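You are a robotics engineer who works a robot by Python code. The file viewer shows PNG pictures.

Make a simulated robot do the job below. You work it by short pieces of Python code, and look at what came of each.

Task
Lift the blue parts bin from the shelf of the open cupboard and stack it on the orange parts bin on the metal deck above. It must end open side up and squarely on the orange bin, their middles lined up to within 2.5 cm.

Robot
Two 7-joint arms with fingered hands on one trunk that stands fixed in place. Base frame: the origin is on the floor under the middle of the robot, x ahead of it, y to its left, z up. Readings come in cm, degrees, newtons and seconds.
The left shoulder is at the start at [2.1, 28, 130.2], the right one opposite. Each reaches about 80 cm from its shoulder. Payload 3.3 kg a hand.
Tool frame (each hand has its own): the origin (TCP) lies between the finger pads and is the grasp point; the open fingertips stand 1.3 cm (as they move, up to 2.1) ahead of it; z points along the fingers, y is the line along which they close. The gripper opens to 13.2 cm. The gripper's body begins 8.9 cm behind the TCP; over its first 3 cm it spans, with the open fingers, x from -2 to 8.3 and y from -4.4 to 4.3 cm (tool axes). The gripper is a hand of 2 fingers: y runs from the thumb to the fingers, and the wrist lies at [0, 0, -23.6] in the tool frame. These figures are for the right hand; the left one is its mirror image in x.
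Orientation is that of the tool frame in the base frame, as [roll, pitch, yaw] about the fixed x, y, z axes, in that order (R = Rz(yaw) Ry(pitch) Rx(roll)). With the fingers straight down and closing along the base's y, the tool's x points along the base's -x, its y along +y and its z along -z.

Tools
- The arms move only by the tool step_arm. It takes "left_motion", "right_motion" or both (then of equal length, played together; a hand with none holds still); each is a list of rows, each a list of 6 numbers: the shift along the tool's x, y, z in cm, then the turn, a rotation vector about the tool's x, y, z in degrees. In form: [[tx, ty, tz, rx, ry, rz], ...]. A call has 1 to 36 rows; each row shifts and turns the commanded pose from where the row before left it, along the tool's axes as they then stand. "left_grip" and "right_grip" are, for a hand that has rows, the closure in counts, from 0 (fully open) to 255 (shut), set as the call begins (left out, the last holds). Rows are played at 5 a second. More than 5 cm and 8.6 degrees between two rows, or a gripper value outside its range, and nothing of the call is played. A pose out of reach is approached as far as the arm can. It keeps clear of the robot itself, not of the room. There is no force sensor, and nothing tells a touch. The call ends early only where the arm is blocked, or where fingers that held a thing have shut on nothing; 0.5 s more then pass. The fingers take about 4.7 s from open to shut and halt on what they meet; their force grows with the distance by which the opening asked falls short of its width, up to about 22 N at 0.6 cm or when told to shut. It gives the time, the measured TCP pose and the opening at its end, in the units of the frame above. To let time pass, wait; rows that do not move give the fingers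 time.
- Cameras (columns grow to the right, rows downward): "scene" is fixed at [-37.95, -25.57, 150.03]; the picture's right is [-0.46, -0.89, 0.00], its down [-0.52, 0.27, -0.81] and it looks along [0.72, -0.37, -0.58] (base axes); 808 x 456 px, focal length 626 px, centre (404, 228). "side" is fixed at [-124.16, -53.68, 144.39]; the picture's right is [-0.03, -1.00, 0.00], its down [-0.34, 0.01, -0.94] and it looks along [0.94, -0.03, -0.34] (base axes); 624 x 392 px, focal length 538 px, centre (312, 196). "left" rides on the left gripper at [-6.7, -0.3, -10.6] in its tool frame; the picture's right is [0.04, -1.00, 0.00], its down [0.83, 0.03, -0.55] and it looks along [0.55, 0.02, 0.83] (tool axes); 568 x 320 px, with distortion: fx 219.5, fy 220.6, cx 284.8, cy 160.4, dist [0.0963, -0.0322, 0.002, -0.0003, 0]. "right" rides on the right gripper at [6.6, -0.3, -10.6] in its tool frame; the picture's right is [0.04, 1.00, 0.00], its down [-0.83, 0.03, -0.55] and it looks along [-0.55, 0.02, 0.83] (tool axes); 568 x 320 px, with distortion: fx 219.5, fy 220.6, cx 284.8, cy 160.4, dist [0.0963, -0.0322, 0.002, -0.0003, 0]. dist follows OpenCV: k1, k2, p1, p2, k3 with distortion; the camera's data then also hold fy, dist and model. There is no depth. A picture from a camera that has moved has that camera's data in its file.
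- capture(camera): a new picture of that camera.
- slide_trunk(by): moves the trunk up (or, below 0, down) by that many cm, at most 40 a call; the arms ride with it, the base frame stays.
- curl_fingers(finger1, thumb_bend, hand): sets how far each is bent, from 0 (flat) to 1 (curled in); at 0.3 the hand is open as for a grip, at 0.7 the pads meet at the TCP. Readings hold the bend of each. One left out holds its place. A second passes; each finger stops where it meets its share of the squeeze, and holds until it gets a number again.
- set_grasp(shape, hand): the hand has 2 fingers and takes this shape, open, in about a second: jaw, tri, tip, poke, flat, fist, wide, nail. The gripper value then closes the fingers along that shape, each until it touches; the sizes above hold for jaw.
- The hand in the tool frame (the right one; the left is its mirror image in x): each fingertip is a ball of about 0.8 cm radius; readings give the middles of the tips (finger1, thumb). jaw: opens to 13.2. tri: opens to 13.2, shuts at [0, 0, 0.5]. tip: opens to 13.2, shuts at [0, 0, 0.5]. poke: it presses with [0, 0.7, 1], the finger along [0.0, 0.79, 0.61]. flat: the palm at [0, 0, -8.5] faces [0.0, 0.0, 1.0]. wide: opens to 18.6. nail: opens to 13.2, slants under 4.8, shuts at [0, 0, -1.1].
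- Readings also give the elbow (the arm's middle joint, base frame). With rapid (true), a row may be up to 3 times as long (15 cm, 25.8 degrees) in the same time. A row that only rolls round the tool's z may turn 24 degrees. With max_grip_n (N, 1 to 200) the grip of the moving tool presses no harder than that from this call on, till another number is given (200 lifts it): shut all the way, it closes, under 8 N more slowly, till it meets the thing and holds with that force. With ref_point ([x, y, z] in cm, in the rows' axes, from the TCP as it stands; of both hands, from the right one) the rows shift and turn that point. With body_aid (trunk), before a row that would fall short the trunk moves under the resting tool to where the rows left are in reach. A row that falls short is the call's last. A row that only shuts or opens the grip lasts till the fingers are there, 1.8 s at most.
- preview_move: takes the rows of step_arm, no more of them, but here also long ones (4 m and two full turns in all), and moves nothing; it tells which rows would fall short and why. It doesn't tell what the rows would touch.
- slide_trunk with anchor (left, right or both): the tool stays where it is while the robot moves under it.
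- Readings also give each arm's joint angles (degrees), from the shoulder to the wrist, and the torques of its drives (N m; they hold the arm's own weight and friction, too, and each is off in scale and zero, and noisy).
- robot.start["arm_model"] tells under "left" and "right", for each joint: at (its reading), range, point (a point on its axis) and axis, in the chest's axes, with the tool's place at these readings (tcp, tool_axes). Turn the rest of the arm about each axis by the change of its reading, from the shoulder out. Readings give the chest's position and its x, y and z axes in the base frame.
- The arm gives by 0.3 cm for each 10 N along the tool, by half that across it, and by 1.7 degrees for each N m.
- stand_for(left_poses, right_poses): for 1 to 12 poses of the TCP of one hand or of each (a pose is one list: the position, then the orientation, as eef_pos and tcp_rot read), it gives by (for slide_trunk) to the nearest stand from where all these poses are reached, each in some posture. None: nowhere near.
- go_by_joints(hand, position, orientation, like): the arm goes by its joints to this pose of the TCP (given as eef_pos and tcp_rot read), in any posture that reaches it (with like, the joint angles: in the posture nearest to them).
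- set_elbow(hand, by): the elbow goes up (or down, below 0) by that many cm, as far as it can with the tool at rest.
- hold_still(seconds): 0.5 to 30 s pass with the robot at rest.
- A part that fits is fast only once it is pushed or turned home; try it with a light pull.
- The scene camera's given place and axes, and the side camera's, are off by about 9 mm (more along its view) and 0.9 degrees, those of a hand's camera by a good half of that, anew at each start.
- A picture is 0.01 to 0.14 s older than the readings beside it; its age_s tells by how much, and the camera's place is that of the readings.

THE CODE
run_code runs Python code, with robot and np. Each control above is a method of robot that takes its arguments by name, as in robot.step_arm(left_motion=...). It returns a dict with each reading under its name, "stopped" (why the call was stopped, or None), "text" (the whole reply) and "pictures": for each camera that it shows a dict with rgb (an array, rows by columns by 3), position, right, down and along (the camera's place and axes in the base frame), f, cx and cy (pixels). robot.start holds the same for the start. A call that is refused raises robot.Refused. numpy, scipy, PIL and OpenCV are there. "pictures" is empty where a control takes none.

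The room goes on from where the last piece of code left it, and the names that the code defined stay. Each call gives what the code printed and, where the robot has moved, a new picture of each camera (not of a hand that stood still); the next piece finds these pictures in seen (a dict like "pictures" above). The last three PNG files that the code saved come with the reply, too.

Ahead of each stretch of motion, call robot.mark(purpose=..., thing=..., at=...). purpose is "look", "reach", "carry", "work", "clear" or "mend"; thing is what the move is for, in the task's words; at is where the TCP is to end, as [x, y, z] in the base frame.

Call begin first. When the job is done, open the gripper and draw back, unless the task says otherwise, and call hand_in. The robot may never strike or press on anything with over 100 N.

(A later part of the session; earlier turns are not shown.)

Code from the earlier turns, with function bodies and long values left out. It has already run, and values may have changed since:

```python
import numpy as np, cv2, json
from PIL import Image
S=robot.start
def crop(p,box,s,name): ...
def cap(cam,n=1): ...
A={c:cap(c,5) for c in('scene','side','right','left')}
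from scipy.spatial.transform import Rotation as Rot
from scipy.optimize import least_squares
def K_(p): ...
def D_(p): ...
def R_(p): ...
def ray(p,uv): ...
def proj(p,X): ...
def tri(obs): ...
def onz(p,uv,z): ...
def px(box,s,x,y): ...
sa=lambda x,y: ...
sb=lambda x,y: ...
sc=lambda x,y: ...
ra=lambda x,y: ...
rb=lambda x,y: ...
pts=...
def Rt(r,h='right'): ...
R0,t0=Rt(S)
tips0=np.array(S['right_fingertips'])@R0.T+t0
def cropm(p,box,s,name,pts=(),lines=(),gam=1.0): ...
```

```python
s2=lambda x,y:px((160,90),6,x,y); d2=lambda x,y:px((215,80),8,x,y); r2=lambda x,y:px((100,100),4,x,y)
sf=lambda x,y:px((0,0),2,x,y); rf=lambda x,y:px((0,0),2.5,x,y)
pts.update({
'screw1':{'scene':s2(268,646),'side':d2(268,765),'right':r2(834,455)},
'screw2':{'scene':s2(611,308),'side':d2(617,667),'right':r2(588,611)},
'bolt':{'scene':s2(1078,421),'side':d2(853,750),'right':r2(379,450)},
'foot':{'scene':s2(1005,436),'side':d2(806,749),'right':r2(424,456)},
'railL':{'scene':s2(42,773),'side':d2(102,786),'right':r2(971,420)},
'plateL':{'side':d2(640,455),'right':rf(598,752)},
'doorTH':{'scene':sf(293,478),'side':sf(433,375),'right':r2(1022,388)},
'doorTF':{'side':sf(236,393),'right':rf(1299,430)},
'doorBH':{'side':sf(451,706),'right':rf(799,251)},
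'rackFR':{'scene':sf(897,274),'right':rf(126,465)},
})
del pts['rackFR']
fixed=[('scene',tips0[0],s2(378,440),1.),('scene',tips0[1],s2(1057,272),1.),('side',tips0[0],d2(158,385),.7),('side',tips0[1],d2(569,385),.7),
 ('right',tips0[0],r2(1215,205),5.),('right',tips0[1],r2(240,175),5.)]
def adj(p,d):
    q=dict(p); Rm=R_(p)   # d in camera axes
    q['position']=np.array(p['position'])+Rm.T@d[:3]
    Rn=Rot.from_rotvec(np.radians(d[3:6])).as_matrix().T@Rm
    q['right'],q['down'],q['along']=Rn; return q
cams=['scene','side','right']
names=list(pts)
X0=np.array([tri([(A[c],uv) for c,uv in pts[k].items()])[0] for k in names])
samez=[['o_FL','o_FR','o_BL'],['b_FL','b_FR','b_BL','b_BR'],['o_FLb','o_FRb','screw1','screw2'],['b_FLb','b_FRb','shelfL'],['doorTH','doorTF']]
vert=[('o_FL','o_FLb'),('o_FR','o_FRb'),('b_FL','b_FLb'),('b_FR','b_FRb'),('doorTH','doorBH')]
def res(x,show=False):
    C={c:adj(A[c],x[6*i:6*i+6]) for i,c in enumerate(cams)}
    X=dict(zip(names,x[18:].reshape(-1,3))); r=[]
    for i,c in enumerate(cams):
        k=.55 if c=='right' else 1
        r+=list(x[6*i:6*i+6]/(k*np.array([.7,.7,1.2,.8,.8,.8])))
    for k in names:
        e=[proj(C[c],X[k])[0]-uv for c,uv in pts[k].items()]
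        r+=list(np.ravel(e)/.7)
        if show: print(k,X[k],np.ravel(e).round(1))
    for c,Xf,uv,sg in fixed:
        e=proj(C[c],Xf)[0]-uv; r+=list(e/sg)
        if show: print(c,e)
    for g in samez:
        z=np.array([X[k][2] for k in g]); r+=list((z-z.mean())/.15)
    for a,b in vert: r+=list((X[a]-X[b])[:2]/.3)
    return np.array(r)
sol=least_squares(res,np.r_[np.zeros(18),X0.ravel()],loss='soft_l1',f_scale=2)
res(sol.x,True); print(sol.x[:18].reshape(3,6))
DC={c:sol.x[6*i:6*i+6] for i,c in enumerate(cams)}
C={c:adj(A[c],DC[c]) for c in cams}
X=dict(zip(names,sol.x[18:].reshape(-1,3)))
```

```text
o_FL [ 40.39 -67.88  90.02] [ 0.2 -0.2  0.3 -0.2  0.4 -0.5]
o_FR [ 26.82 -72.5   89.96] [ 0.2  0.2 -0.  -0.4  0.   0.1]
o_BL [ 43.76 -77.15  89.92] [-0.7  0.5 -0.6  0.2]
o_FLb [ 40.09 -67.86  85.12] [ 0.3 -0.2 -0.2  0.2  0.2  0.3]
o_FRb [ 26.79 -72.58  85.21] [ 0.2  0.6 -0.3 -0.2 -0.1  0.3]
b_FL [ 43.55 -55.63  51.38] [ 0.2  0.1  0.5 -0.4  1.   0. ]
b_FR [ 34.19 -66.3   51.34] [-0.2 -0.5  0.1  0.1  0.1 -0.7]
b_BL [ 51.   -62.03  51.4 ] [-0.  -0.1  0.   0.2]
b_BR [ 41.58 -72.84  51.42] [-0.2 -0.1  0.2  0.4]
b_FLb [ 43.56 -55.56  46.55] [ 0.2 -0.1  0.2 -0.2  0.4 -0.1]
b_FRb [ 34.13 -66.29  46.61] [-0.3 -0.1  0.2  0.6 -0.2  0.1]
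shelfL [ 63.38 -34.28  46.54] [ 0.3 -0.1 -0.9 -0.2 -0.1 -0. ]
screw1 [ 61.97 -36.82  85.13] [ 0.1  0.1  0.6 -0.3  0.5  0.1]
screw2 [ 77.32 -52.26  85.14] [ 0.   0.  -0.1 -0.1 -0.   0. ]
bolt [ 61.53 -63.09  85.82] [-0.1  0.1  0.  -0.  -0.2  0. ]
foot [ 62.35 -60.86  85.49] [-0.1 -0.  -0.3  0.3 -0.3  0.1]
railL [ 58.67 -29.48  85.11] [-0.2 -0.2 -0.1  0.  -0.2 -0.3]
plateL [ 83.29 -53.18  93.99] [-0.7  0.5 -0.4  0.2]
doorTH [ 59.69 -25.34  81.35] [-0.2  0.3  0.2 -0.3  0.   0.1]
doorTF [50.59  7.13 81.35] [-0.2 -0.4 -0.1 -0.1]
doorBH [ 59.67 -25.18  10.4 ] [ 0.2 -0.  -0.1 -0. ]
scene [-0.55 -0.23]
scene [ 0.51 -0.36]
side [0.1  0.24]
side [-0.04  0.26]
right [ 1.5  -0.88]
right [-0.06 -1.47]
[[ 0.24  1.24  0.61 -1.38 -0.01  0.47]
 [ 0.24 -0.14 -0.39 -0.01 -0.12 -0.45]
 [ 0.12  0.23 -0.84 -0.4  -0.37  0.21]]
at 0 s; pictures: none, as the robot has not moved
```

```python
O=X['railL']*[1,1,0]; vv=X['screw2']-X['screw1']; vv[2]=0; vv/=np.linalg.norm(vv); uu=np.array([vv[1],-vv[0],0]); ez=np.array([0,0,1.])
Mc=np.array([uu,vv,ez]); cu=lambda P:(np.array(P)-O)@Mc.T; ba=lambda q:O+np.array(q)@Mc
def onplane(p,uv,P,n):
    o,d=ray(p,uv); return o+d*((P-o)@n)/(d@n)
for k in X: print(k,cu(X[k]))
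sc_=C['scene']
print('rail top front R',cu(onz(sc_,sf(1044,579),85.1)))
print('rail bottom',cu(onplane(sc_,sb(1197,228),O,vv)),cu(onplane(sc_,sf(341,473),O,vv)),cu(onplane(C['side'],sc(720,590),O,vv)))
print('post R inner',cu(onplane(sc_,sf(1125,5),O,vv)),cu(onplane(sc_,sf(1000,905),O,vv)))
print('post R outer',cu(onplane(sc_,sf(1200,5),O,vv)))
print('shelf front R',cu(onz(sc_,sb(1138,652),46.55)))
print('roll base front',cu(onz(sc_,sb(997,556),46.55)))
print('cloth',cu(onz(sc_,sb(557,275),46.8)),cu(onz(sc_,sb(1007,380),46.8)))
print('R door top hinge',cu(onz(sc_,sf(1087,643),81.35)),'edge',cu(onz(sc_,sf(1240,908),81.35)),'free',cu(onz(C['side'],sc(660,938),81.35)),onz(C['side'],sc(660,938),81.35))
print('R glass door',cu(onz(sc_,sf(1128,665),83)),cu(onz(sc_,sf(1610,815),83)),cu(onz(C['side'],sf(950,586),83)))
print('rack FR',[ (cu(a),b) for a,b in [tri([(sc_,sf(897,274)),(C['right'],rf(126,465))])]])
print('rack FL',[ (cu(a),b) for a,b in [tri([(sc_,s2(978,185)),(C['side'],d2(815,560))])]])
print('shoulder',cu([2.1,-28,130]),'tcp',cu(t0), 'left tcp',cu(S['left_eef_pos']))
for nm,uv,uvr in(('j2',s2(975,75),r2(135,347)),('j3',s2(1044,198),r2(176,186))):
    P,e=tri([(sc_,uv),(C['right'],uvr)]); print(nm,R0.T@(P-t0),e)
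cropm(A['scene'],(280,50,360,150),10,'a.png',gam=.6)
cropm(A['scene'],(400,155,525,255),10,'b.png',gam=.8)
cropm(A['scene'],(340,310,445,395),12,'c.png',gam=.6)
```

```text
o_FL [40.03 14.34 90.02]
o_FR [52.91  8.06 89.96]
o_BL [44.18 23.3  89.92]
o_FLb [40.23 14.13 85.12]
o_FRb [52.99  8.1  85.21]
b_FL [29.16  7.89 51.38]
b_FR [43.32  8.86 51.34]
b_BL [28.38 17.68 51.4 ]
b_BR [42.68 18.71 51.42]
b_FLb [29.1   7.85 46.55]
b_FRb [43.35  8.81 46.61]
shelfL [ 0.04  6.72 46.54]
screw1 [ 2.83  7.53 85.13]
screw2 [ 2.83 29.3  85.14]
bolt [21.66 25.86 85.82]
foot [19.5  24.85 85.49]
railL [ 0.    0.   85.11]
plateL [-0.76 34.16 93.99]
doorTH [-3.64 -2.22 81.35]
doorTF [-20.07 -31.67  81.35]
doorBH [-3.74 -2.35 10.4 ]
rail top front R [61.54  0.06 85.1 ]
rail bottom [61.48 -0.   81.56] [-0.3   0.   81.09] [61.86  0.   81.42]
post R inner [ 61.47  -0.   127.24] [61.8   0.   43.68]
post R outer [ 65.36  -0.   127.58]
shelf front R [61.12  6.91 46.55]
roll base front [53.28 10.54 46.55]
cloth [25.06 22.29 46.8 ] [51.19 22.06 46.8 ]
R door top hinge [65.44 -1.8  81.35] edge [ 77.17 -21.38  81.35] free [ 82.93 -30.85  81.35] [-21.9  -66.05  81.35]
R glass door [68.52 -4.82 83.  ] [98.77 -8.89 83.  ] [100.65  -8.92  83.  ]
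rack FR [(array([43.09, 26.95, 93.86]), [array([ 0.2, -0.6]), array([ 0.8, -0.5])])]
rack FL [(array([18.93, 26.01, 94.02]), [array([ 0.4, -0.7]), array([-0.2,  0.3])])]
shoulder [ 39.08 -40.93 130.  ] tcp [ 30.59 -10.53 110.25] left tcp [-38.25 -42.92 104.99]
j2 [ 1.34 -5.41 -5.07] [array([-0.1,  0.2]), array([-1. ,  0.4])]
j3 [ 1.11 -6.76 -1.89] [array([-0.1,  0.1]), array([-0.4,  0.1])]
at 0 s; pictures: a.png, b.png, c.png
```

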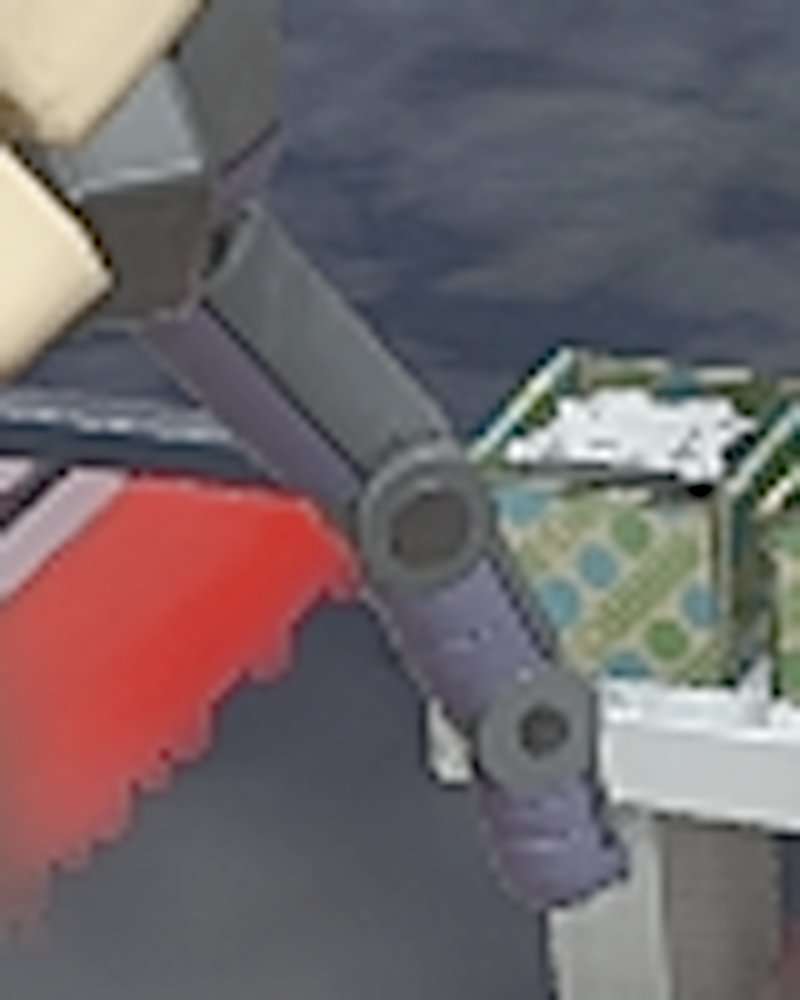

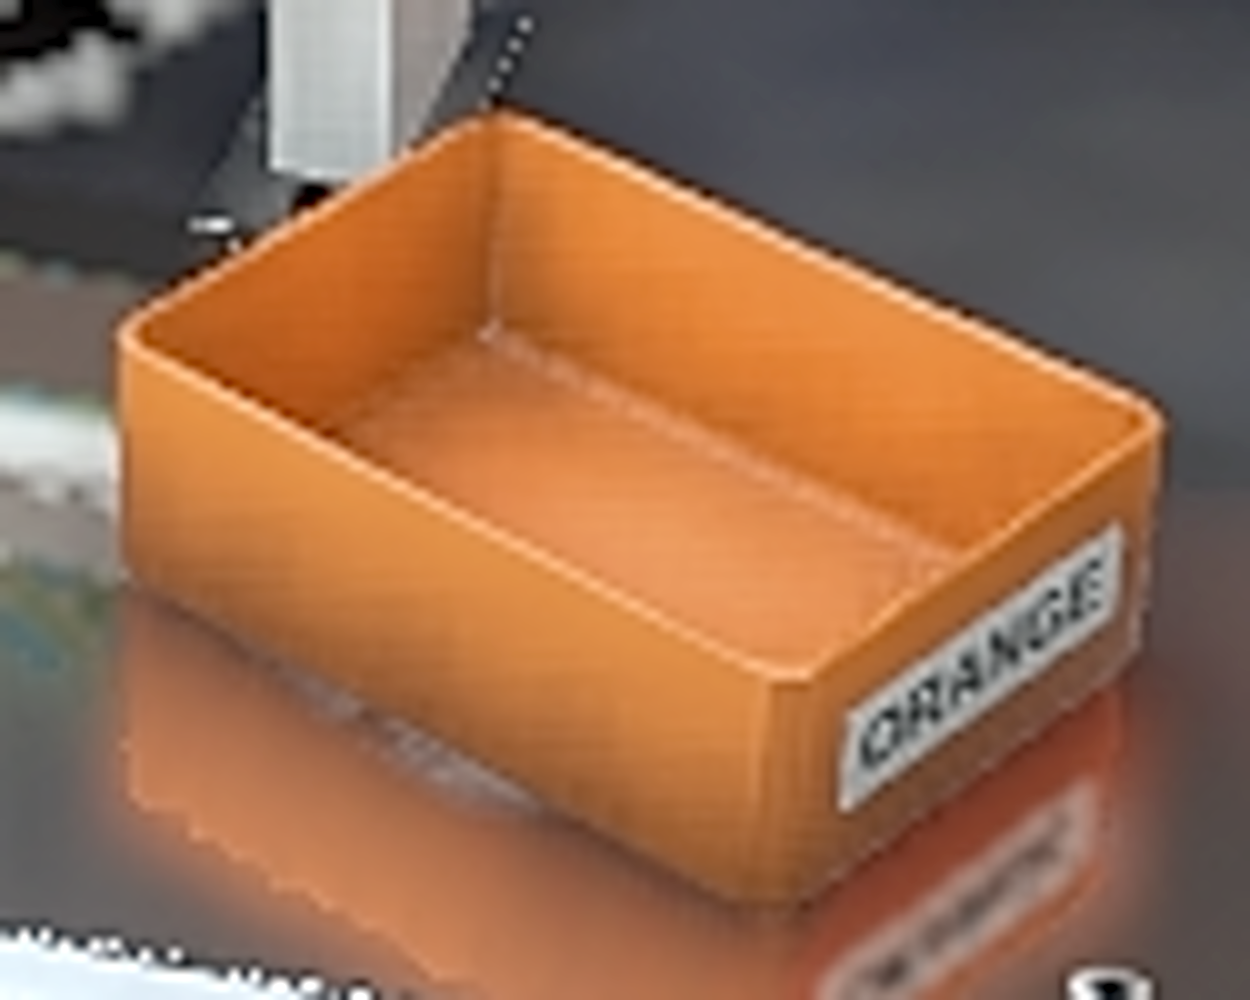

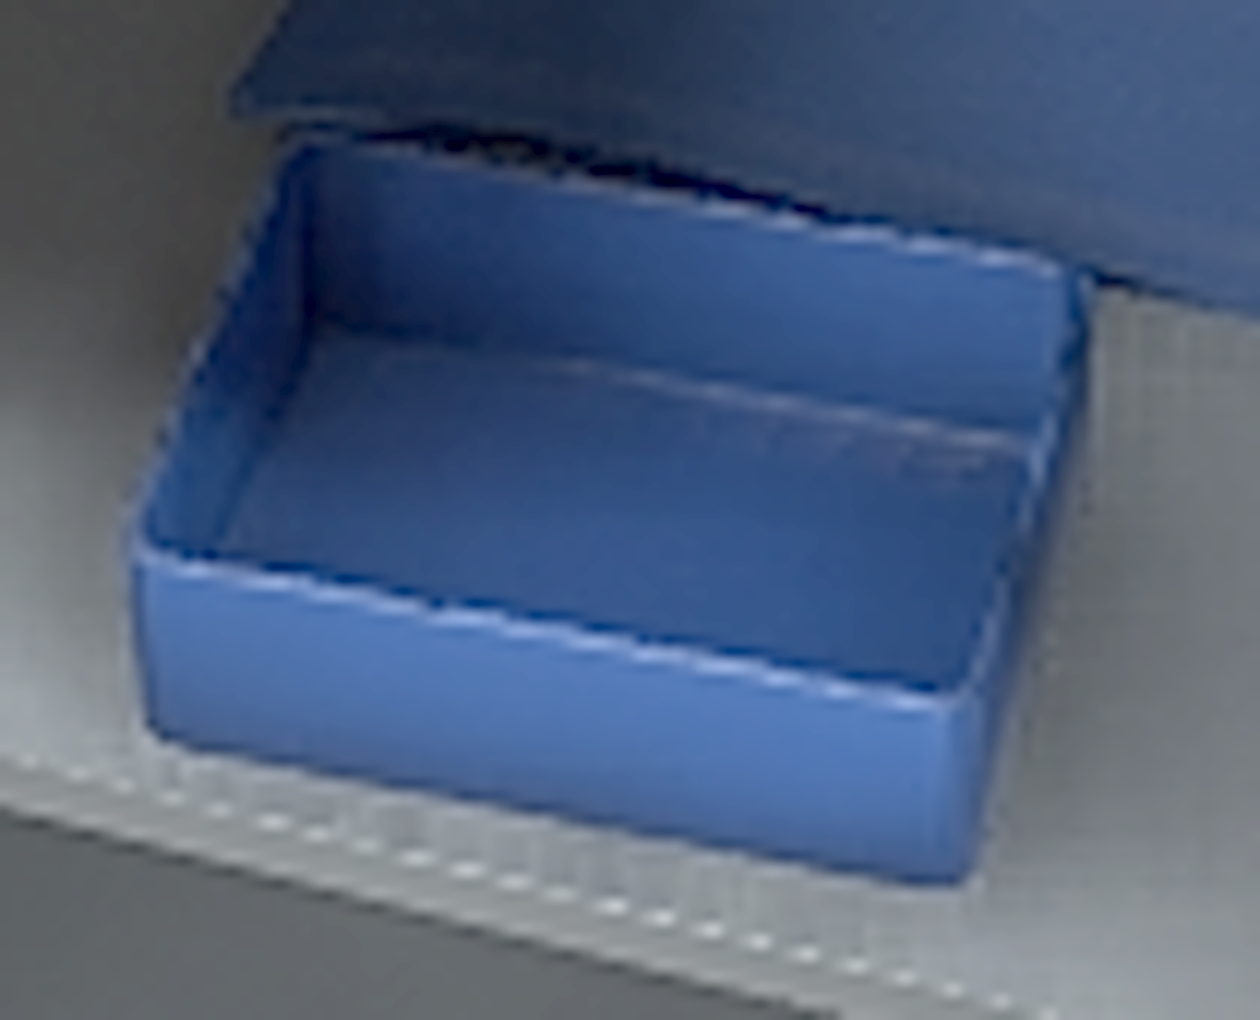

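```python
from scipy.interpolate import PchipInterpolator, CubicSpline
from scipy.spatial.transform import Slerp, RotationSpline
def Rbin(a):  # a: angle of the long axis from u toward v
    a=np.radians(a); e1=np.cos(a)*uu+np.sin(a)*vv; return np.c_[e1,np.cross(ez,e1),ez]
def Rtool(a,tilt):
    B=Rbin(a); t=np.radians(tilt); z=np.sin(t)*B[:,1]-np.cos(t)*ez; y=-B[:,0]; return np.c_[np.cross(y,z),y,z]
eul=lambda R:Rot.from_matrix(R).as_euler('xyz',degrees=True)
def rows_of(poses):
    out=[]
    for (Ra,ta),(Rb,tb) in zip(poses[:-1],poses[1:]):
        out.append([float(x) for x in np.r_[Ra.T@(tb-ta),Rot.from_matrix(Ra.T@Rb).as_rotvec(degrees=True)]])
    return out
TILT=32
Rg=Rtool(4.1,TILT); tg=ba([28.65,12.8,49.3]); Rp=Rtool(-25.6,TILT); tp=ba([42.0,18.9,92.7])
for Rr,tt in((Rg,tg),(Rp,tp)): print(tt,eul(Rr))
way=[(Rg,tg-7*Rg[:,2]),(Rg,tg),(Rg,tg+2.5*ez),(Rg,ba([28,-9,58])),(Rg,ba([28,-9,78])),(Rtool(-5,TILT),ba([28,-9,94])),(Rp,tp+4*ez),(Rp,tp)]
print(robot.stand_for(right_poses=[[*map(float,t),*map(float,eul(R))] for R,t in way])['text'])
for dz in(28,34,40):
    r=robot.preview_move(right_motion=rows_of([(R0,t0)]+[(R,t+dz*ez) for R,t in way])); print(dz,r['text'])
print({k:v for k,v in r.items() if k!='text'})
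```

```text
[ 47.37 -58.76  49.3 ] [-180.     32.    138.92]
[ 42.2  -72.49  92.7 ] [180.    32.   109.22]
by: None
28 right hand would fall short: row 1, 2, 3, 4, 5, 6 (row 1: joint 1 at its end (1 is at the shoulder); short by 7.8 cm and 12.0 degrees; another posture of the arm reaches the last pose; with body_aid the robot looks for a place from which the rows are in reach)
right fingertips at the last pose, as now bent (base frame): [[49.1, -70.1, 120.5], [35.2, -74.9, 120.5]]
34 right hand would fall short: row 1, 2, 3, 4, 5, 6, 7 (row 1: joint 1 at its end (1 is at the shoulder); short by 2.5 cm and 4.0 degrees; another posture of the arm reaches the last pose; with body_aid the robot looks for a place from which the rows are in reach)
right fingertips at the last pose, as now bent (base frame): [[49.1, -70.1, 126.5], [35.2, -74.9, 126.5]]
40 right hand would fall short: row 2, 3, 5, 6, 7, 8 (row 2: joint 1 at its end (1 is at the shoulder); short by 3.9 cm and 0.0 degrees; another posture of the arm reaches the last pose; with body_aid the robot looks for a place from which the rows are in reach)
right fingertips at the last pose, as now bent (base frame): [[49.1, -70.1, 132.5], [35.2, -74.9, 132.5]]
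{'stopped': None, 'right hand would fall short': 'row 2, 3, 5, 6, 7, 8 (row 2: joint 1 at its end (1 is at the shoulder); short by 3.9 cm and 0.0 degrees; another posture of the arm reaches the last pose; with body_aid the robot looks for a place from which the rows are in reach)', 'right fingertips at the last pose, as now bent (base frame)': [[49.1, -70.1, 132.5], [35.2, -74.9, 132.5]], 'pictures': {}}
at 0 s; pictures: scene, side
```

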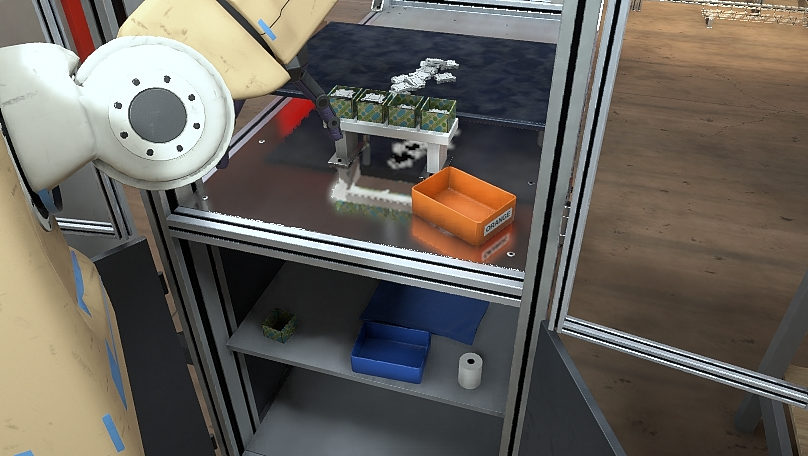

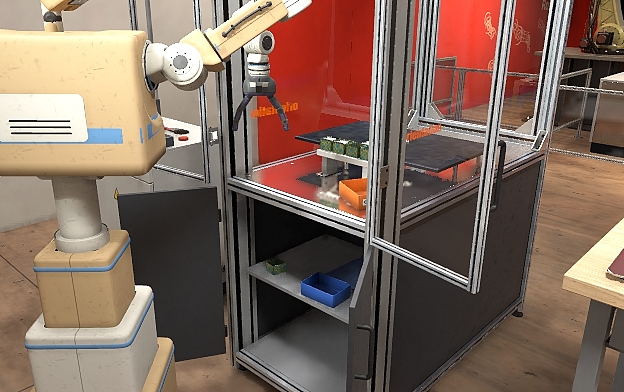

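```python
AM=S['arm_model']['right']; q0=np.array(AM['at']); lim=np.array(AM['range']); JP=np.array(AM['point']); JA=np.array(AM['axis']); JA/=np.linalg.norm(JA,axis=1)[:,None]
def rod(a,t):
    Kx=np.array([[0,-a[2],a[1]],[a[2],0,-a[0]],[-a[1],a[0],0]]); return np.eye(3)+np.sin(t)*Kx+(1-np.cos(t))*Kx@Kx
CH=np.array(S['chest position']); CA=np.array(S['chest axes']).T
def fk(q,dz=0):
    R=CA.copy(); t=CH+[0,0,dz]; Ps=[];As=[]
    for i in range(7):
        Ps.append(R@JP[i]+t); As.append(R@JA[i])
        Ri=rod(JA[i],np.radians(q[i]-q0[i])); t=t+R@(JP[i]-Ri@JP[i]); R=R@Ri
    return R@np.array(AM['tool_axes']).T,R@np.array(AM['tcp'])+t,np.array(Ps),np.array(As)
def jac(q,dz):
    R,t,Ps,As=fk(q,dz); return R,t,Ps,np.vstack([np.cross(As,t-Ps).T,20*As.T])
def ik(R,t,q,dz=0,n=60):
    q=np.array(q,float)
    for _ in range(n):
        Rq,tq,Ps,J=jac(q,dz); e=np.r_[t-tq,20*Rot.from_matrix(R@Rq.T).as_rotvec()]
        if np.linalg.norm(e)<.01: break
        d=np.degrees(J.T@np.linalg.solve(J@J.T+1.*np.eye(6),e)); d*=min(1,20/np.abs(d).max()); q=np.clip(q+d,lim[:,0],lim[:,1])
    return q,np.linalg.norm(e)
print(fk(q0)[1],fk(q0)[2])
rng=np.random.default_rng(0)
def fam(R,t,dz,N=120):
    L=[]
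    for _ in range(N):
        q,e=ik(R,t,rng.uniform(lim[:,0],lim[:,1]),dz)
        if e<.05 and all(np.abs(q-p).max()>18 for p in L): L.append(q)
    L.sort(key=lambda q:q[2])
    for q in L: print('  ',q.round(0),'elbow',cu(fk(q,dz)[2][3]).round(0))
    return L
for nm,(R,t),dz in(('start',(R0,t0),0),('grasp',way[1],-36),('out',way[3],-36),('mid',way[4],-36),('up',way[5],-36),('place',way[7],-36),('place',way[7],0)):
    print(nm,dz); fam(R,t,dz)
```

```text
[ 29.18 -43.4  110.51] [[  2.16 -21.5  130.22]
 [  2.16 -28.11 130.22]
 [  3.79 -35.31 134.9 ]
 [ 10.38 -51.54 145.68]
 [ 26.82 -41.38 140.52]
 [ 29.12 -43.39 134.14]
 [ 29.13 -43.38 128.64]]
start 0
   [ 149.   64. -140.  119.  -84.   22.   46.] elbow [ 50. -16. 141.]
   [-15. 139.   1. 122. -46.  29.  52.] elbow [ 46. -21. 151.]
   [-23. 122.  26. 120. -74.  24.  47.] elbow [ 50. -18. 144.]
   [113. -16.  90. 119.  84.  22.  75.] elbow [ 17. -26. 141.]
   [129. -13. 111. 121.  61.  27.  72.] elbow [ 20. -27. 148.]
   [144.  -5. 131. 123.  35.  30.  67.] elbow [ 26. -28. 153.]
   [155.   7. 147. 123.  10.  31.  62.] elbow [ 32. -27. 155.]
grasp -36
   [  88.   48. -147.   69.  -23.  -14.   72.] elbow [ 39. -12.  91.]
   [  75.   56. -116.   67.  -33.  -21.   54.] elbow [ 43. -12.  88.]
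   [ 61.  58. -89.  66. -38. -27.  41.] elbow [ 44. -13.  85.]
   [ 48.  57. -67.  65. -41. -33.  31.] elbow [ 45. -15.  83.]
   [ 38.  55. -47.  65. -42. -39.  20.] elbow [ 46. -16.  81.]
   [ 27.  48. -22.  65. -41. -48.   3.] elbow [ 46. -18.  77.]
   [ 20.  39.  -3.  67. -34. -56. -18.] elbow [ 45. -21.  74.]
   [ 19.  20.  20.  70.  -4. -65. -68.] elbow [ 39. -25.  70.]
   [ 22.  15.  25.  70.   9. -65. -86.] elbow [ 36. -26.  69.]
   [  32.    5.   39.   68.   31.  -58. -122.] elbow [ 30. -26.  71.]
   [  40.    0.   52.   66.   39.  -51. -141.] elbow [ 27. -25.  73.]
   [  56.   -3.   80.   65.   41.  -36. -172.] elbow [ 23. -23.  78.]
   [ 66.  -2.  98.  66.  38. -27. 172.] elbow [ 22. -21.  82.]
   [ 81.   5. 128.  68.  26. -15. 145.] elbow [ 23. -18.  88.]
   [ 88.  14. 147.  70.  15. -11. 128.] elbow [ 25. -15.  91.]
out -36
   [ 106.   45. -146.  133.  -68.  -47.  128.] elbow [ 37. -12.  98.]
   [  92.   54. -124.  133.  -84.  -48.  127.] elbow [ 41. -12.  93.]
   [  32.   63.  -83.  133.   82. -101.  -53.] elbow [ 50. -17.  81.]
   [  10.   59.  -53.  133.   65. -100.  -52.] elbow [ 53. -21.  78.]
   [ -5.  50. -30. 134.  46. -99. -50.] elbow [ 54. -25.  74.]
   [-13.  21.   6. 134.  -3. -98. -43.] elbow [ 49. -36.  67.]
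   [ -9.   6.  20. 134. -27. -98. -40.] elbow [ 43. -40.  65.]
   [  4. -14.  44. 133. -65. -99. -35.] elbow [ 33. -42.  66.]
   [  15.  -21.   60.  133.  -84. -101.  -34.] elbow [ 27. -41.  67.]
   [106. -20. 147. 134.  15. -45. 138.] elbow [ 14. -27.  99.]
mid -36
up -36
   [ -2. 146.  38. 124. -84.  29. 106.] elbow [ 47. -28. 119.]
place -36
   [124.  44. -49.   2. -70. -76.  -0.] elbow [ 40. -15. 108.]
   [  99.   43.  -38.   30.   66. -107. -119.] elbow [ 37. -12. 100.]
   [  89.   49.  -30.   48.   44. -112.  -97.] elbow [ 40. -12.  96.]
   [  83.   50.  -17.   56.   19. -112.  -78.] elbow [ 40. -12.  95.]
   [  82.   48.   -6.   57.   -5. -112.  -60.] elbow [ 40. -12.  94.]
   [  92.   47.    4.   42.  -54. -112.  -20.] elbow [ 40. -12.  98.]
   [130.  28. 101.  30.  66.  47. 172.] elbow [ 37. -16. 109.]
   [138.  20. 121.  54.  26.  52. 136.] elbow [ 34. -19. 113.]
   [-56. 136. 131.   2. -70. -76.   0.] elbow [ 40. -15. 108.]
   [144.  24. 147.  55. -22.  52. 101.] elbow [ 36. -19. 114.]
place 0
   [  95.   52. -147.   52.  -40.    0.   84.] elbow [ 41. -12. 129.]
   [  82.   58. -111.   47.  -51.  -13.   64.] elbow [ 43. -12. 127.]
   [ 72.  60. -89.  45. -55. -22.  53.] elbow [ 44. -13. 125.]
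   [ 51.  58. -41.  44. -55. -44.  30.] elbow [ 46. -14. 121.]
   [ 43.  56. -22.  46. -52. -53.  19.] elbow [ 46. -15. 119.]
   [ 33.  49.   1.  52. -41. -65.  -2.] elbow [ 46. -16. 116.]
   [ 29.  42.  13.  57. -23. -72. -25.] elbow [ 44. -18. 113.]
   [ 29.  37.  17.  59.  -4. -74. -45.] elbow [ 43. -19. 111.]
   [ 32.  32.  19.  58.  18. -73. -69.] elbow [ 40. -19. 111.]
   [  43.   25.   29.   50.   46.  -61. -105.] elbow [ 35. -18. 113.]
   [  54.   20.   49.   44.   55.  -43. -130.] elbow [ 32. -16. 116.]
   [  66.   18.   76.   45.   54.  -21. -153.] elbow [ 30. -15. 120.]
   [  75.   18.   97.   49.   47.   -6. -172.] elbow [ 29. -14. 123.]
   [ 89.  22. 127.  56.  26.   8. 159.] elbow [ 30. -13. 128.]
   [ 96.  28. 147.  59.   8.  12. 139.] elbow [ 32. -12. 130.]
at 0 s; pictures: none, as the robot has not moved
```

```python
HP=np.array([[0,8.3,1.3],[0,-8.3,1.3],[0,0,0],[8.3,0,-9],[8.3,0,-13],[0,0,-23.6]])
def jpath(qa,qb,dz=0,show=False):
    ta=fk(qa,dz)[1];tb=fk(qb,dz)[1];dev=0;Q=[];Ln=0;tp_=ta
    for s in np.linspace(0,1,21):
        R,t,Ps,_=fk(qa+(qb-qa)*s,dz); H=cu(HP@R.T+t); Q.append(np.vstack([H,cu(Ps[3])]))
        w=np.clip((t-ta)@(tb-ta)/((tb-ta)@(tb-ta)),0,1); dev=max(dev,np.linalg.norm(t-ta-w*(tb-ta))); Ln+=np.linalg.norm(t-tp_);tp_=t
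        if show: print(round(s,2),H[2],H[0],H[1],'el',cu(Ps[3]))
    Q=np.array(Q); return dev,Ln,Q[:,:6,1].max(),Q[:,:6,2].min(),Q[:,6,0].max()
t1=ba([29.5,-7,96.5]); L=fam(Rg,t1,0,200)
for q in L: print(q.round(0),np.array(jpath(q0,q)))
print('grasp'); _=fam(Rg,tg,-40)
```

```text
[ 110.   58. -139.  134.  -73.  -44.  116.] elbow [ 44. -12. 134.]
   [  96.   63. -119.  134.  -84.  -44.  115.] elbow [ 46. -12. 130.]
   [  22.   65.  -65.  134.   84. -104.  -64.] elbow [ 52. -18. 117.]
   [   7.   60.  -43.  134.   72. -103.  -64.] elbow [ 53. -21. 114.]
   [  -9.   42.  -11.  135.   41. -102.  -61.] elbow [ 53. -28. 108.]
   [-56. 147.   6. 135. -39. -42. 119.] elbow [ 35. -14. 142.]
   [  -9.   16.   14.  135.    2. -102.  -58.] elbow [ 46. -36. 102.]
   [  -3.    1.   29.  135.  -23. -102.  -55.] elbow [ 40. -39. 101.]
   [-65. 127.  31. 134. -66. -43. 117.] elbow [ 42. -12. 136.]
   [   5.   -9.   41.  135.  -42. -102.  -54.] elbow [ 34. -40. 101.]
   [  27.  -23.   72.  134.  -80. -104.  -51.] elbow [ 24. -38. 106.]
   [101. -23. 127. 135.  40. -42. 126.] elbow [ 13. -28. 134.]
   [114.  -9. 147. 135.  17. -42. 124.] elbow [ 17. -24. 140.]
[ 110.   58. -139.  134.  -73.  -44.  116.] [ 9.29 37.94 -4.66 89.9  59.24]
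[  96.   63. -119.  134.  -84.  -44.  115.] [10.5  34.76 -4.58 91.64 59.18]
[  22.   65.  -65.  134.   84. -104.  -64.] [21.12 57.83 11.61 95.39 57.85]
[   7.   60.  -43.  134.   72. -103.  -64.] [20.95 57.43 11.19 95.4  57.78]
[  -9.   42.  -11.  135.   41. -102.  -61.] [19.73 53.45 10.4  95.4  58.26]
[-56. 147.   6. 135. -39. -42. 119.] [ 2.61 15.85 -2.53 95.39 49.8 ]
[  -9.   16.   14.  135.    2. -102.  -58.] [18.12 48.53 10.07 95.4  58.45]
[  -3.    1.   29.  135.  -23. -102.  -55.] [17.82 47.78 10.43 95.4  58.37]
[-65. 127.  31. 134. -66. -43. 117.] [ 2.4  15.68 -3.15 95.4  49.8 ]
[   5.   -9.   41.  135.  -42. -102.  -54.] [18.31 49.65 11.14 95.4  58.29]
[  27.  -23.   72.  134.  -80. -104.  -51.] [22.18 62.94 13.23 95.4  58.14]
[101. -23. 127. 135.  40. -42. 126.] [ 65.06 216.88  -2.52  93.25  58.44]
[114.  -9. 147. 135.  17. -42. 124.] [ 68.48 228.03  -2.08  91.16  58.87]
grasp
   [  97.   52. -147.   76.  -29.  -15.   70.] elbow [ 41. -12.  90.]
   [  80.   60. -112.   74.  -40.  -23.   53.] elbow [ 44. -12.  86.]
   [ 65.  62. -86.  73. -45. -29.  43.] elbow [ 46. -13.  83.]
   [ 49.  61. -60.  72. -49. -36.  33.] elbow [ 47. -14.  80.]
   [ 37.  57. -38.  71. -52. -43.  22.] elbow [ 47. -16.  78.]
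   [ 29.  51. -20.  71. -52. -50.  11.] elbow [ 47. -17.  75.]
   [ 23.  43.  -2.  72. -48. -59.  -6.] elbow [ 45. -19.  72.]
   [ 19.  32.  14.  75. -35. -68. -31.] elbow [ 43. -22.  68.]
   [ 20.  22.  21.  78. -12. -73. -61.] elbow [ 40. -24.  66.]
   [  28.    9.   29.   75.   32.  -69. -114.] elbow [ 32. -26.  66.]
   [  38.    3.   41.   72.   47.  -61. -140.] elbow [ 28. -25.  68.]
   [  55.   -4.   69.   71.   51.  -43. -172.] elbow [ 22. -23.  74.]
   [ 66.  -4.  88.  72.  47. -32. 172.] elbow [ 21. -22.  78.]
   [ 87.   3. 125.  76.  31. -16. 142.] elbow [ 21. -18.  87.]
   [ 97.  14. 147.  77.  15. -10. 123.] elbow [ 25. -15.  91.]
at 0 s; pictures: none, as the robot has not moved
```

```python
q1,e=ik(Rg,t1,[-10,30,2,135,22,-102,-60]); print(q1,e); print(jpath(q0,q1,0,True))
# left glass door and what lies under the left hand
for uv in (sf(410,365),sf(312,335)): print('L glass door bottom',onz(C['side'],uv,83))
print('L door free top (left cam)',onz(A['left'],rf(1068,220),81.35))
lt=np.array(S['left_eef_pos'])
cropm(A['left'],(0,0,568,320),2,'a.png',[lt+[0,s,-42] for s in(-8.3,8.3)]+[lt+[8.3,0,-32]])
_=cropm(A['side'],(100,0,260,220),5,'b.png')
```

```text
[ -10.68   29.21    1.44  134.82   22.19 -102.01  -59.64] 0.0001759810166890912
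0.0 [ 30.73 -10.92 110.51] [ 24.88 -16.8  109.2 ] [ 36.58  -5.03 109.21] el [ 49.8  -18.4  145.68]
0.05 [ 28.43  -9.63 109.29] [ 23.01 -15.99 108.36] [ 33.51  -3.15 107.64] el [ 51.31 -17.95 143.8 ]
0.1 [ 26.03  -8.4  108.52] [ 21.02 -15.1  107.79] [ 30.4   -1.45 106.74] el [ 52.7  -17.64 141.8 ]
0.15 [ 23.68  -7.18 108.2 ] [ 18.97 -14.1  107.53] [ 27.44   0.14 106.48] el [ 53.96 -17.46 139.71]
0.2 [ 21.5   -5.93 108.31] [ 16.97 -12.96 107.57] [ 24.82   1.64 106.82] el [ 55.07 -17.41 137.53]
0.25 [ 19.62  -4.63 108.79] [ 15.1  -11.66 107.91] [ 22.7    3.1  107.64] el [ 56.04 -17.5  135.29]
0.3 [ 18.14  -3.28 109.55] [ 13.47 -10.18 108.49] [ 21.19   4.51 108.8 ] el [ 56.85 -17.72 132.99]
0.35 [ 17.15  -1.87 110.47] [ 12.18  -8.52 109.24] [ 20.39   5.87 110.11] el [ 57.5  -18.06 130.66]
0.4 [ 16.7   -0.44 111.42] [ 11.3   -6.73 110.05] [ 20.31   7.15 111.41] el [ 57.98 -18.54 128.3 ]
0.45 [ 16.79   0.97 112.26] [ 10.9   -4.84 110.82] [ 20.92   8.28 112.52] el [ 58.28 -19.13 125.95]
0.5 [ 17.42   2.28 112.86] [ 11.    -2.94 111.42] [ 22.17   9.2  113.29] el [ 58.42 -19.85 123.61]
0.55 [ 18.53   3.43 113.09] [ 11.59  -1.1  111.7 ] [ 23.93   9.85 113.58] el [ 58.37 -20.67 121.31]
0.6 [ 20.02   4.32 112.87] [ 12.62   0.54 111.57] [ 26.05  10.14 113.32] el [ 58.15 -21.61 119.06]
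0.65 [ 21.76   4.85 112.13] [ 14.     1.87 110.94] [ 28.39  10.01 112.47] el [ 57.76 -22.65 116.87]
0.7 [ 23.63   4.94 110.86] [ 15.6    2.75 109.76] [ 30.76   9.39 111.04] el [ 57.2  -23.79 114.77]
0.75 [ 25.47   4.51 109.09] [ 17.27   3.05 108.03] [ 33.     8.24 109.07] el [ 56.48 -25.01 112.77]
0.8 [ 27.13   3.48 106.88] [ 18.83   2.65 105.83] [ 34.95   6.54 106.67] el [ 55.6  -26.31 110.89]
0.85 [ 28.46   1.82 104.35] [ 20.14   1.49 103.27] [ 36.49   4.26 103.95] el [ 54.57 -27.69 109.14]
0.9 [ 29.35  -0.5  101.66] [ 21.03  -0.5  100.53] [ 37.51   1.44 101.06] el [ 53.39 -29.13 107.52]
0.95 [29.72 -3.46 98.98] [21.4  -3.32 97.82] [37.93 -1.91 98.15] el [ 52.09 -30.62 106.07]
1.0 [29.5 -7.  96.5] [21.17 -6.91 95.4 ] [37.73 -5.72 95.4 ] el [ 50.66 -32.16 104.78]
(np.float64(18.857261477971026), np.float64(50.746666132182526), np.float64(10.141741652998912), np.float64(95.39752063373055), np.float64(58.41500660942932))
L glass door bottom [ 60.11 -21.19  83.  ]
L glass door bottom [78.78  0.78 83.  ]
L door free top (left cam) [51.6   6.99 81.35]
at 0 s; pictures: a.png, b.png
```

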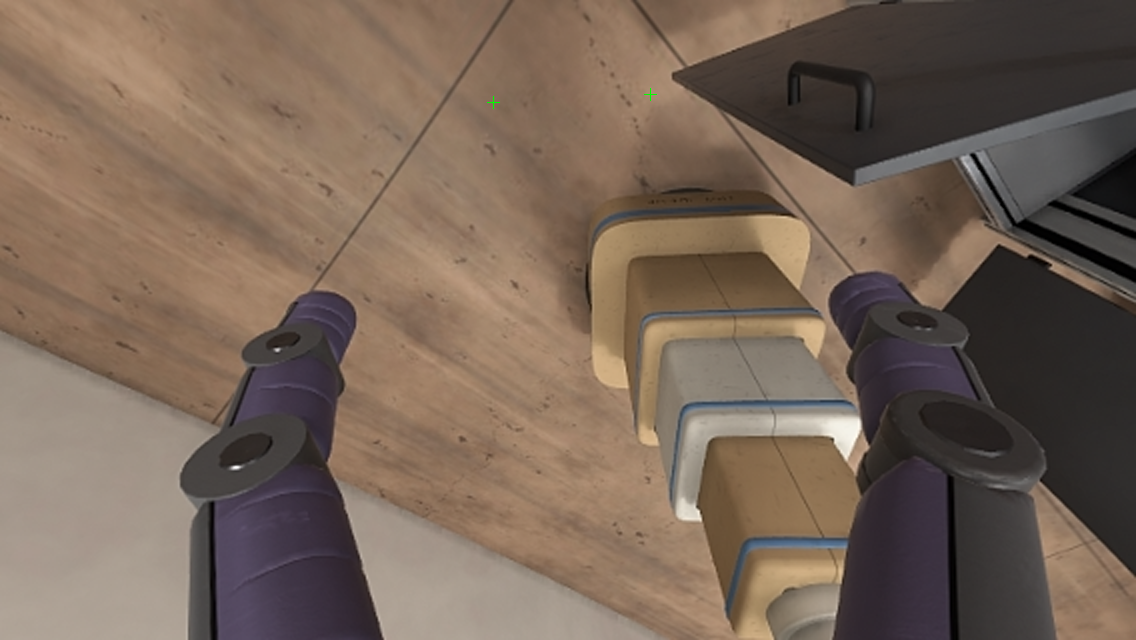

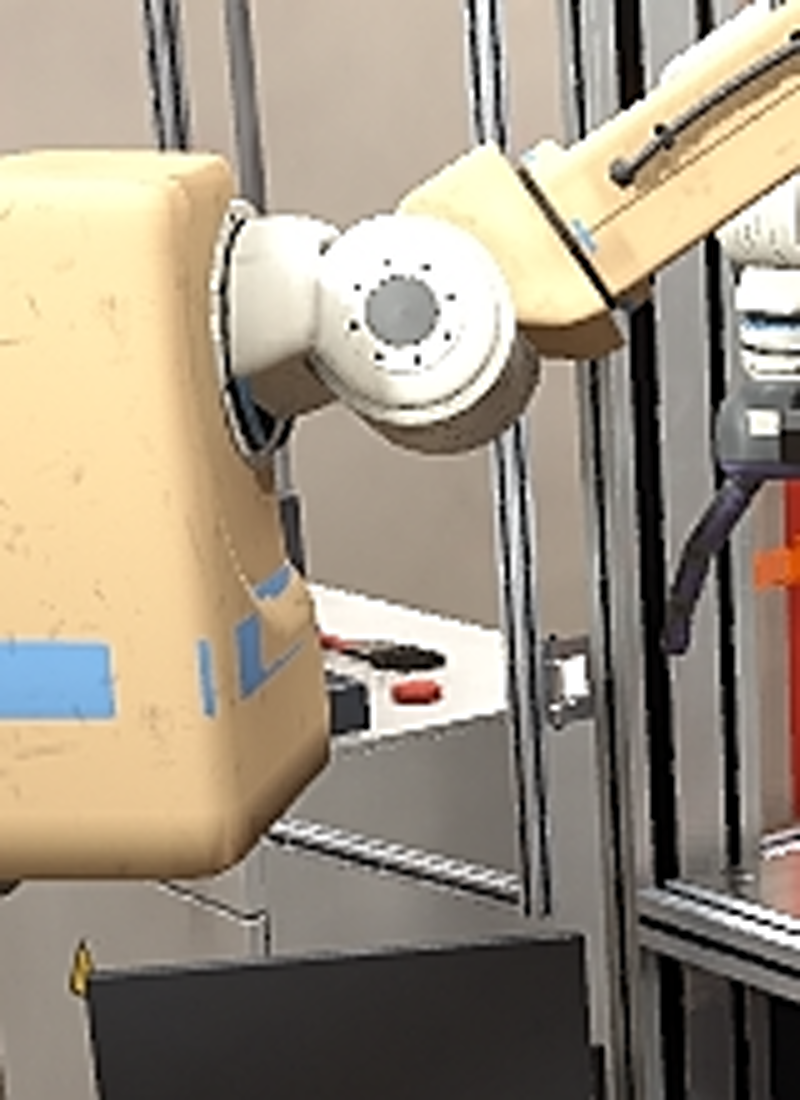

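```python
fl=lambda a:[round(float(x),2) for x in a]
def rep(r):
    R,t=Rt(r); print('t',r['t'],'stopped',r['stopped'],'\ntcp',t,'cup',cu(t),r['right_tcp_rot'],'gap',r['right_finger_gap'],r['right_fingertips'],'\nq',r['right_joint angles'],'elbow',cu(r['right_elbow']),'chest',r['chest position'],'\ntau',r['right_joint torques']); return R,t
robot.mark(purpose='reach',thing='blue parts bin',at=fl(t1))
r1=robot.go_by_joints(hand='right',position=fl(t1),orientation=fl(eul(Rg)),like=fl(q1)); _=rep(r1)
B1={c:cap(c,4) for c in cams}
```

```text
t 4.1 stopped None 
tcp [ 32.8  -45.29  96.49] cup [29.49 -7.02 96.49] [179.9, 32.0, 139.0] gap 13.2 [[-0.02, 7.43, 0.48], [0.0, -7.41, 0.48]] 
q [-11.3, 28.6, 2.5, 135.7, 21.6, -102.1, -59.9] elbow [ 50.98 -32.63 104.48] chest [0.6, -0.17, 130.29] 
tau [2.69, 7.24, 3.54, 3.43, 0.17, 0.4, 0.14]
at 4 s; pictures: scene, right, side
```

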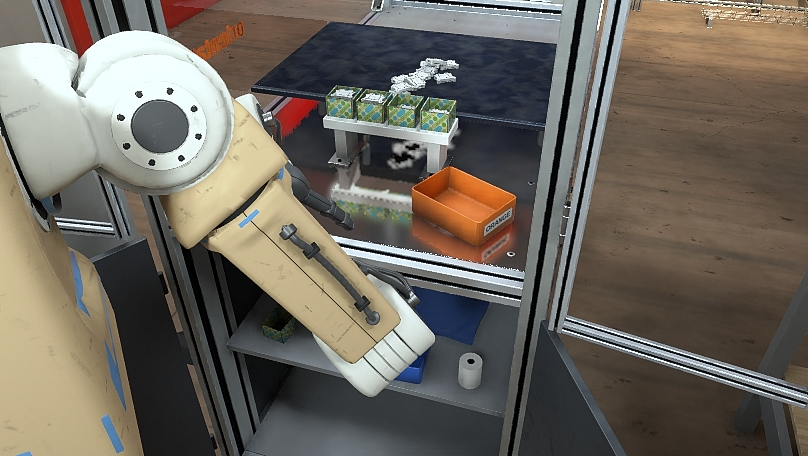

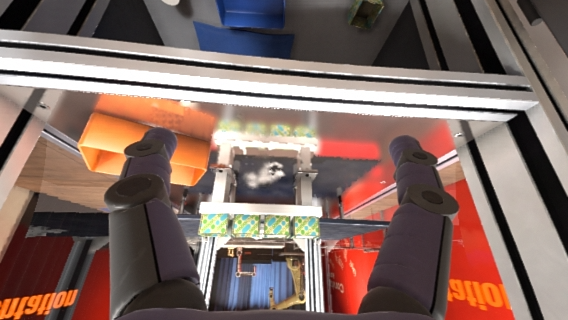

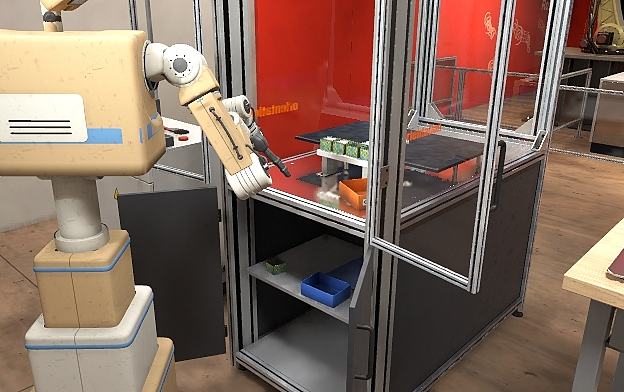

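```python
def rrect(L,W,r,z,n=5):
    P=[]
    for cx,cy,a0 in((L/2-r,W/2-r,0),(-L/2+r,W/2-r,90),(-L/2+r,-W/2+r,180),(L/2-r,-W/2+r,270)):
        for a in np.radians(np.linspace(a0,a0+90,n)): P.append([cx+r*np.cos(a),cy+r*np.sin(a),z])
    return np.array(P+P[:1])
def binlines(R,t,L=14.7,W=10.2,H=4.8,r=.7): return [rrect(L,W,r,z)@R.T+t for z in(0,H)]
Ro=Rbin(-25.6); to=ba([48.55,15.68,85.15]); Rb=Rbin(4.1); tb=ba([35.89,13.28,46.57])
rail=[ba([[0,0,85.1],[61.5,0,85.1],[61.5,0,81.3],[0,0,81.3],[0,0,85.1]])]
p=adj(B1['right'],DC['right'])
_=cropm(p,(0,0,568,240),2.8,'a.png',[X['screw1'],X['screw2'],X['bolt']],rail+binlines(Ro,to)+binlines(Rb,tb))
R1,t1m=Rt(r1)
_=cropm(adj(B1['scene'],DC['scene']),(290,150,530,270),5,'b.png',np.array(r1['right_fingertips'])@R1.T+t1m,binlines(Ro,to),gam=.7)
_=cropm(adj(B1['side'],DC['side']),(240,140,380,230),8,'c.png',np.array(r1['right_fingertips'])@R1.T+t1m,binlines(Ro,to),gam=.7)
print(robot.preview_move(right_motion=rows_of([(R1,t1m)]+[(R,t+40*ez) for R,t in way[:3]+[(Rp,ba([31,-9,57]))]]+way[6:]))['text'])
```

```text
right hand would fall short: row 4 (row 4: joint 6 at its end (1 is at the shoulder); short by 2.8 cm and 4.0 degrees; another posture of the arm reaches the last pose; with body_aid the robot looks for a place from which the rows are in reach)
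right fingertips at the last pose, as now bent (base frame): [[49.2, -70.4, 92.3], [35.2, -75.2, 92.3]]
at 4 s; pictures: scene, side, a.png, b.png, c.png
```

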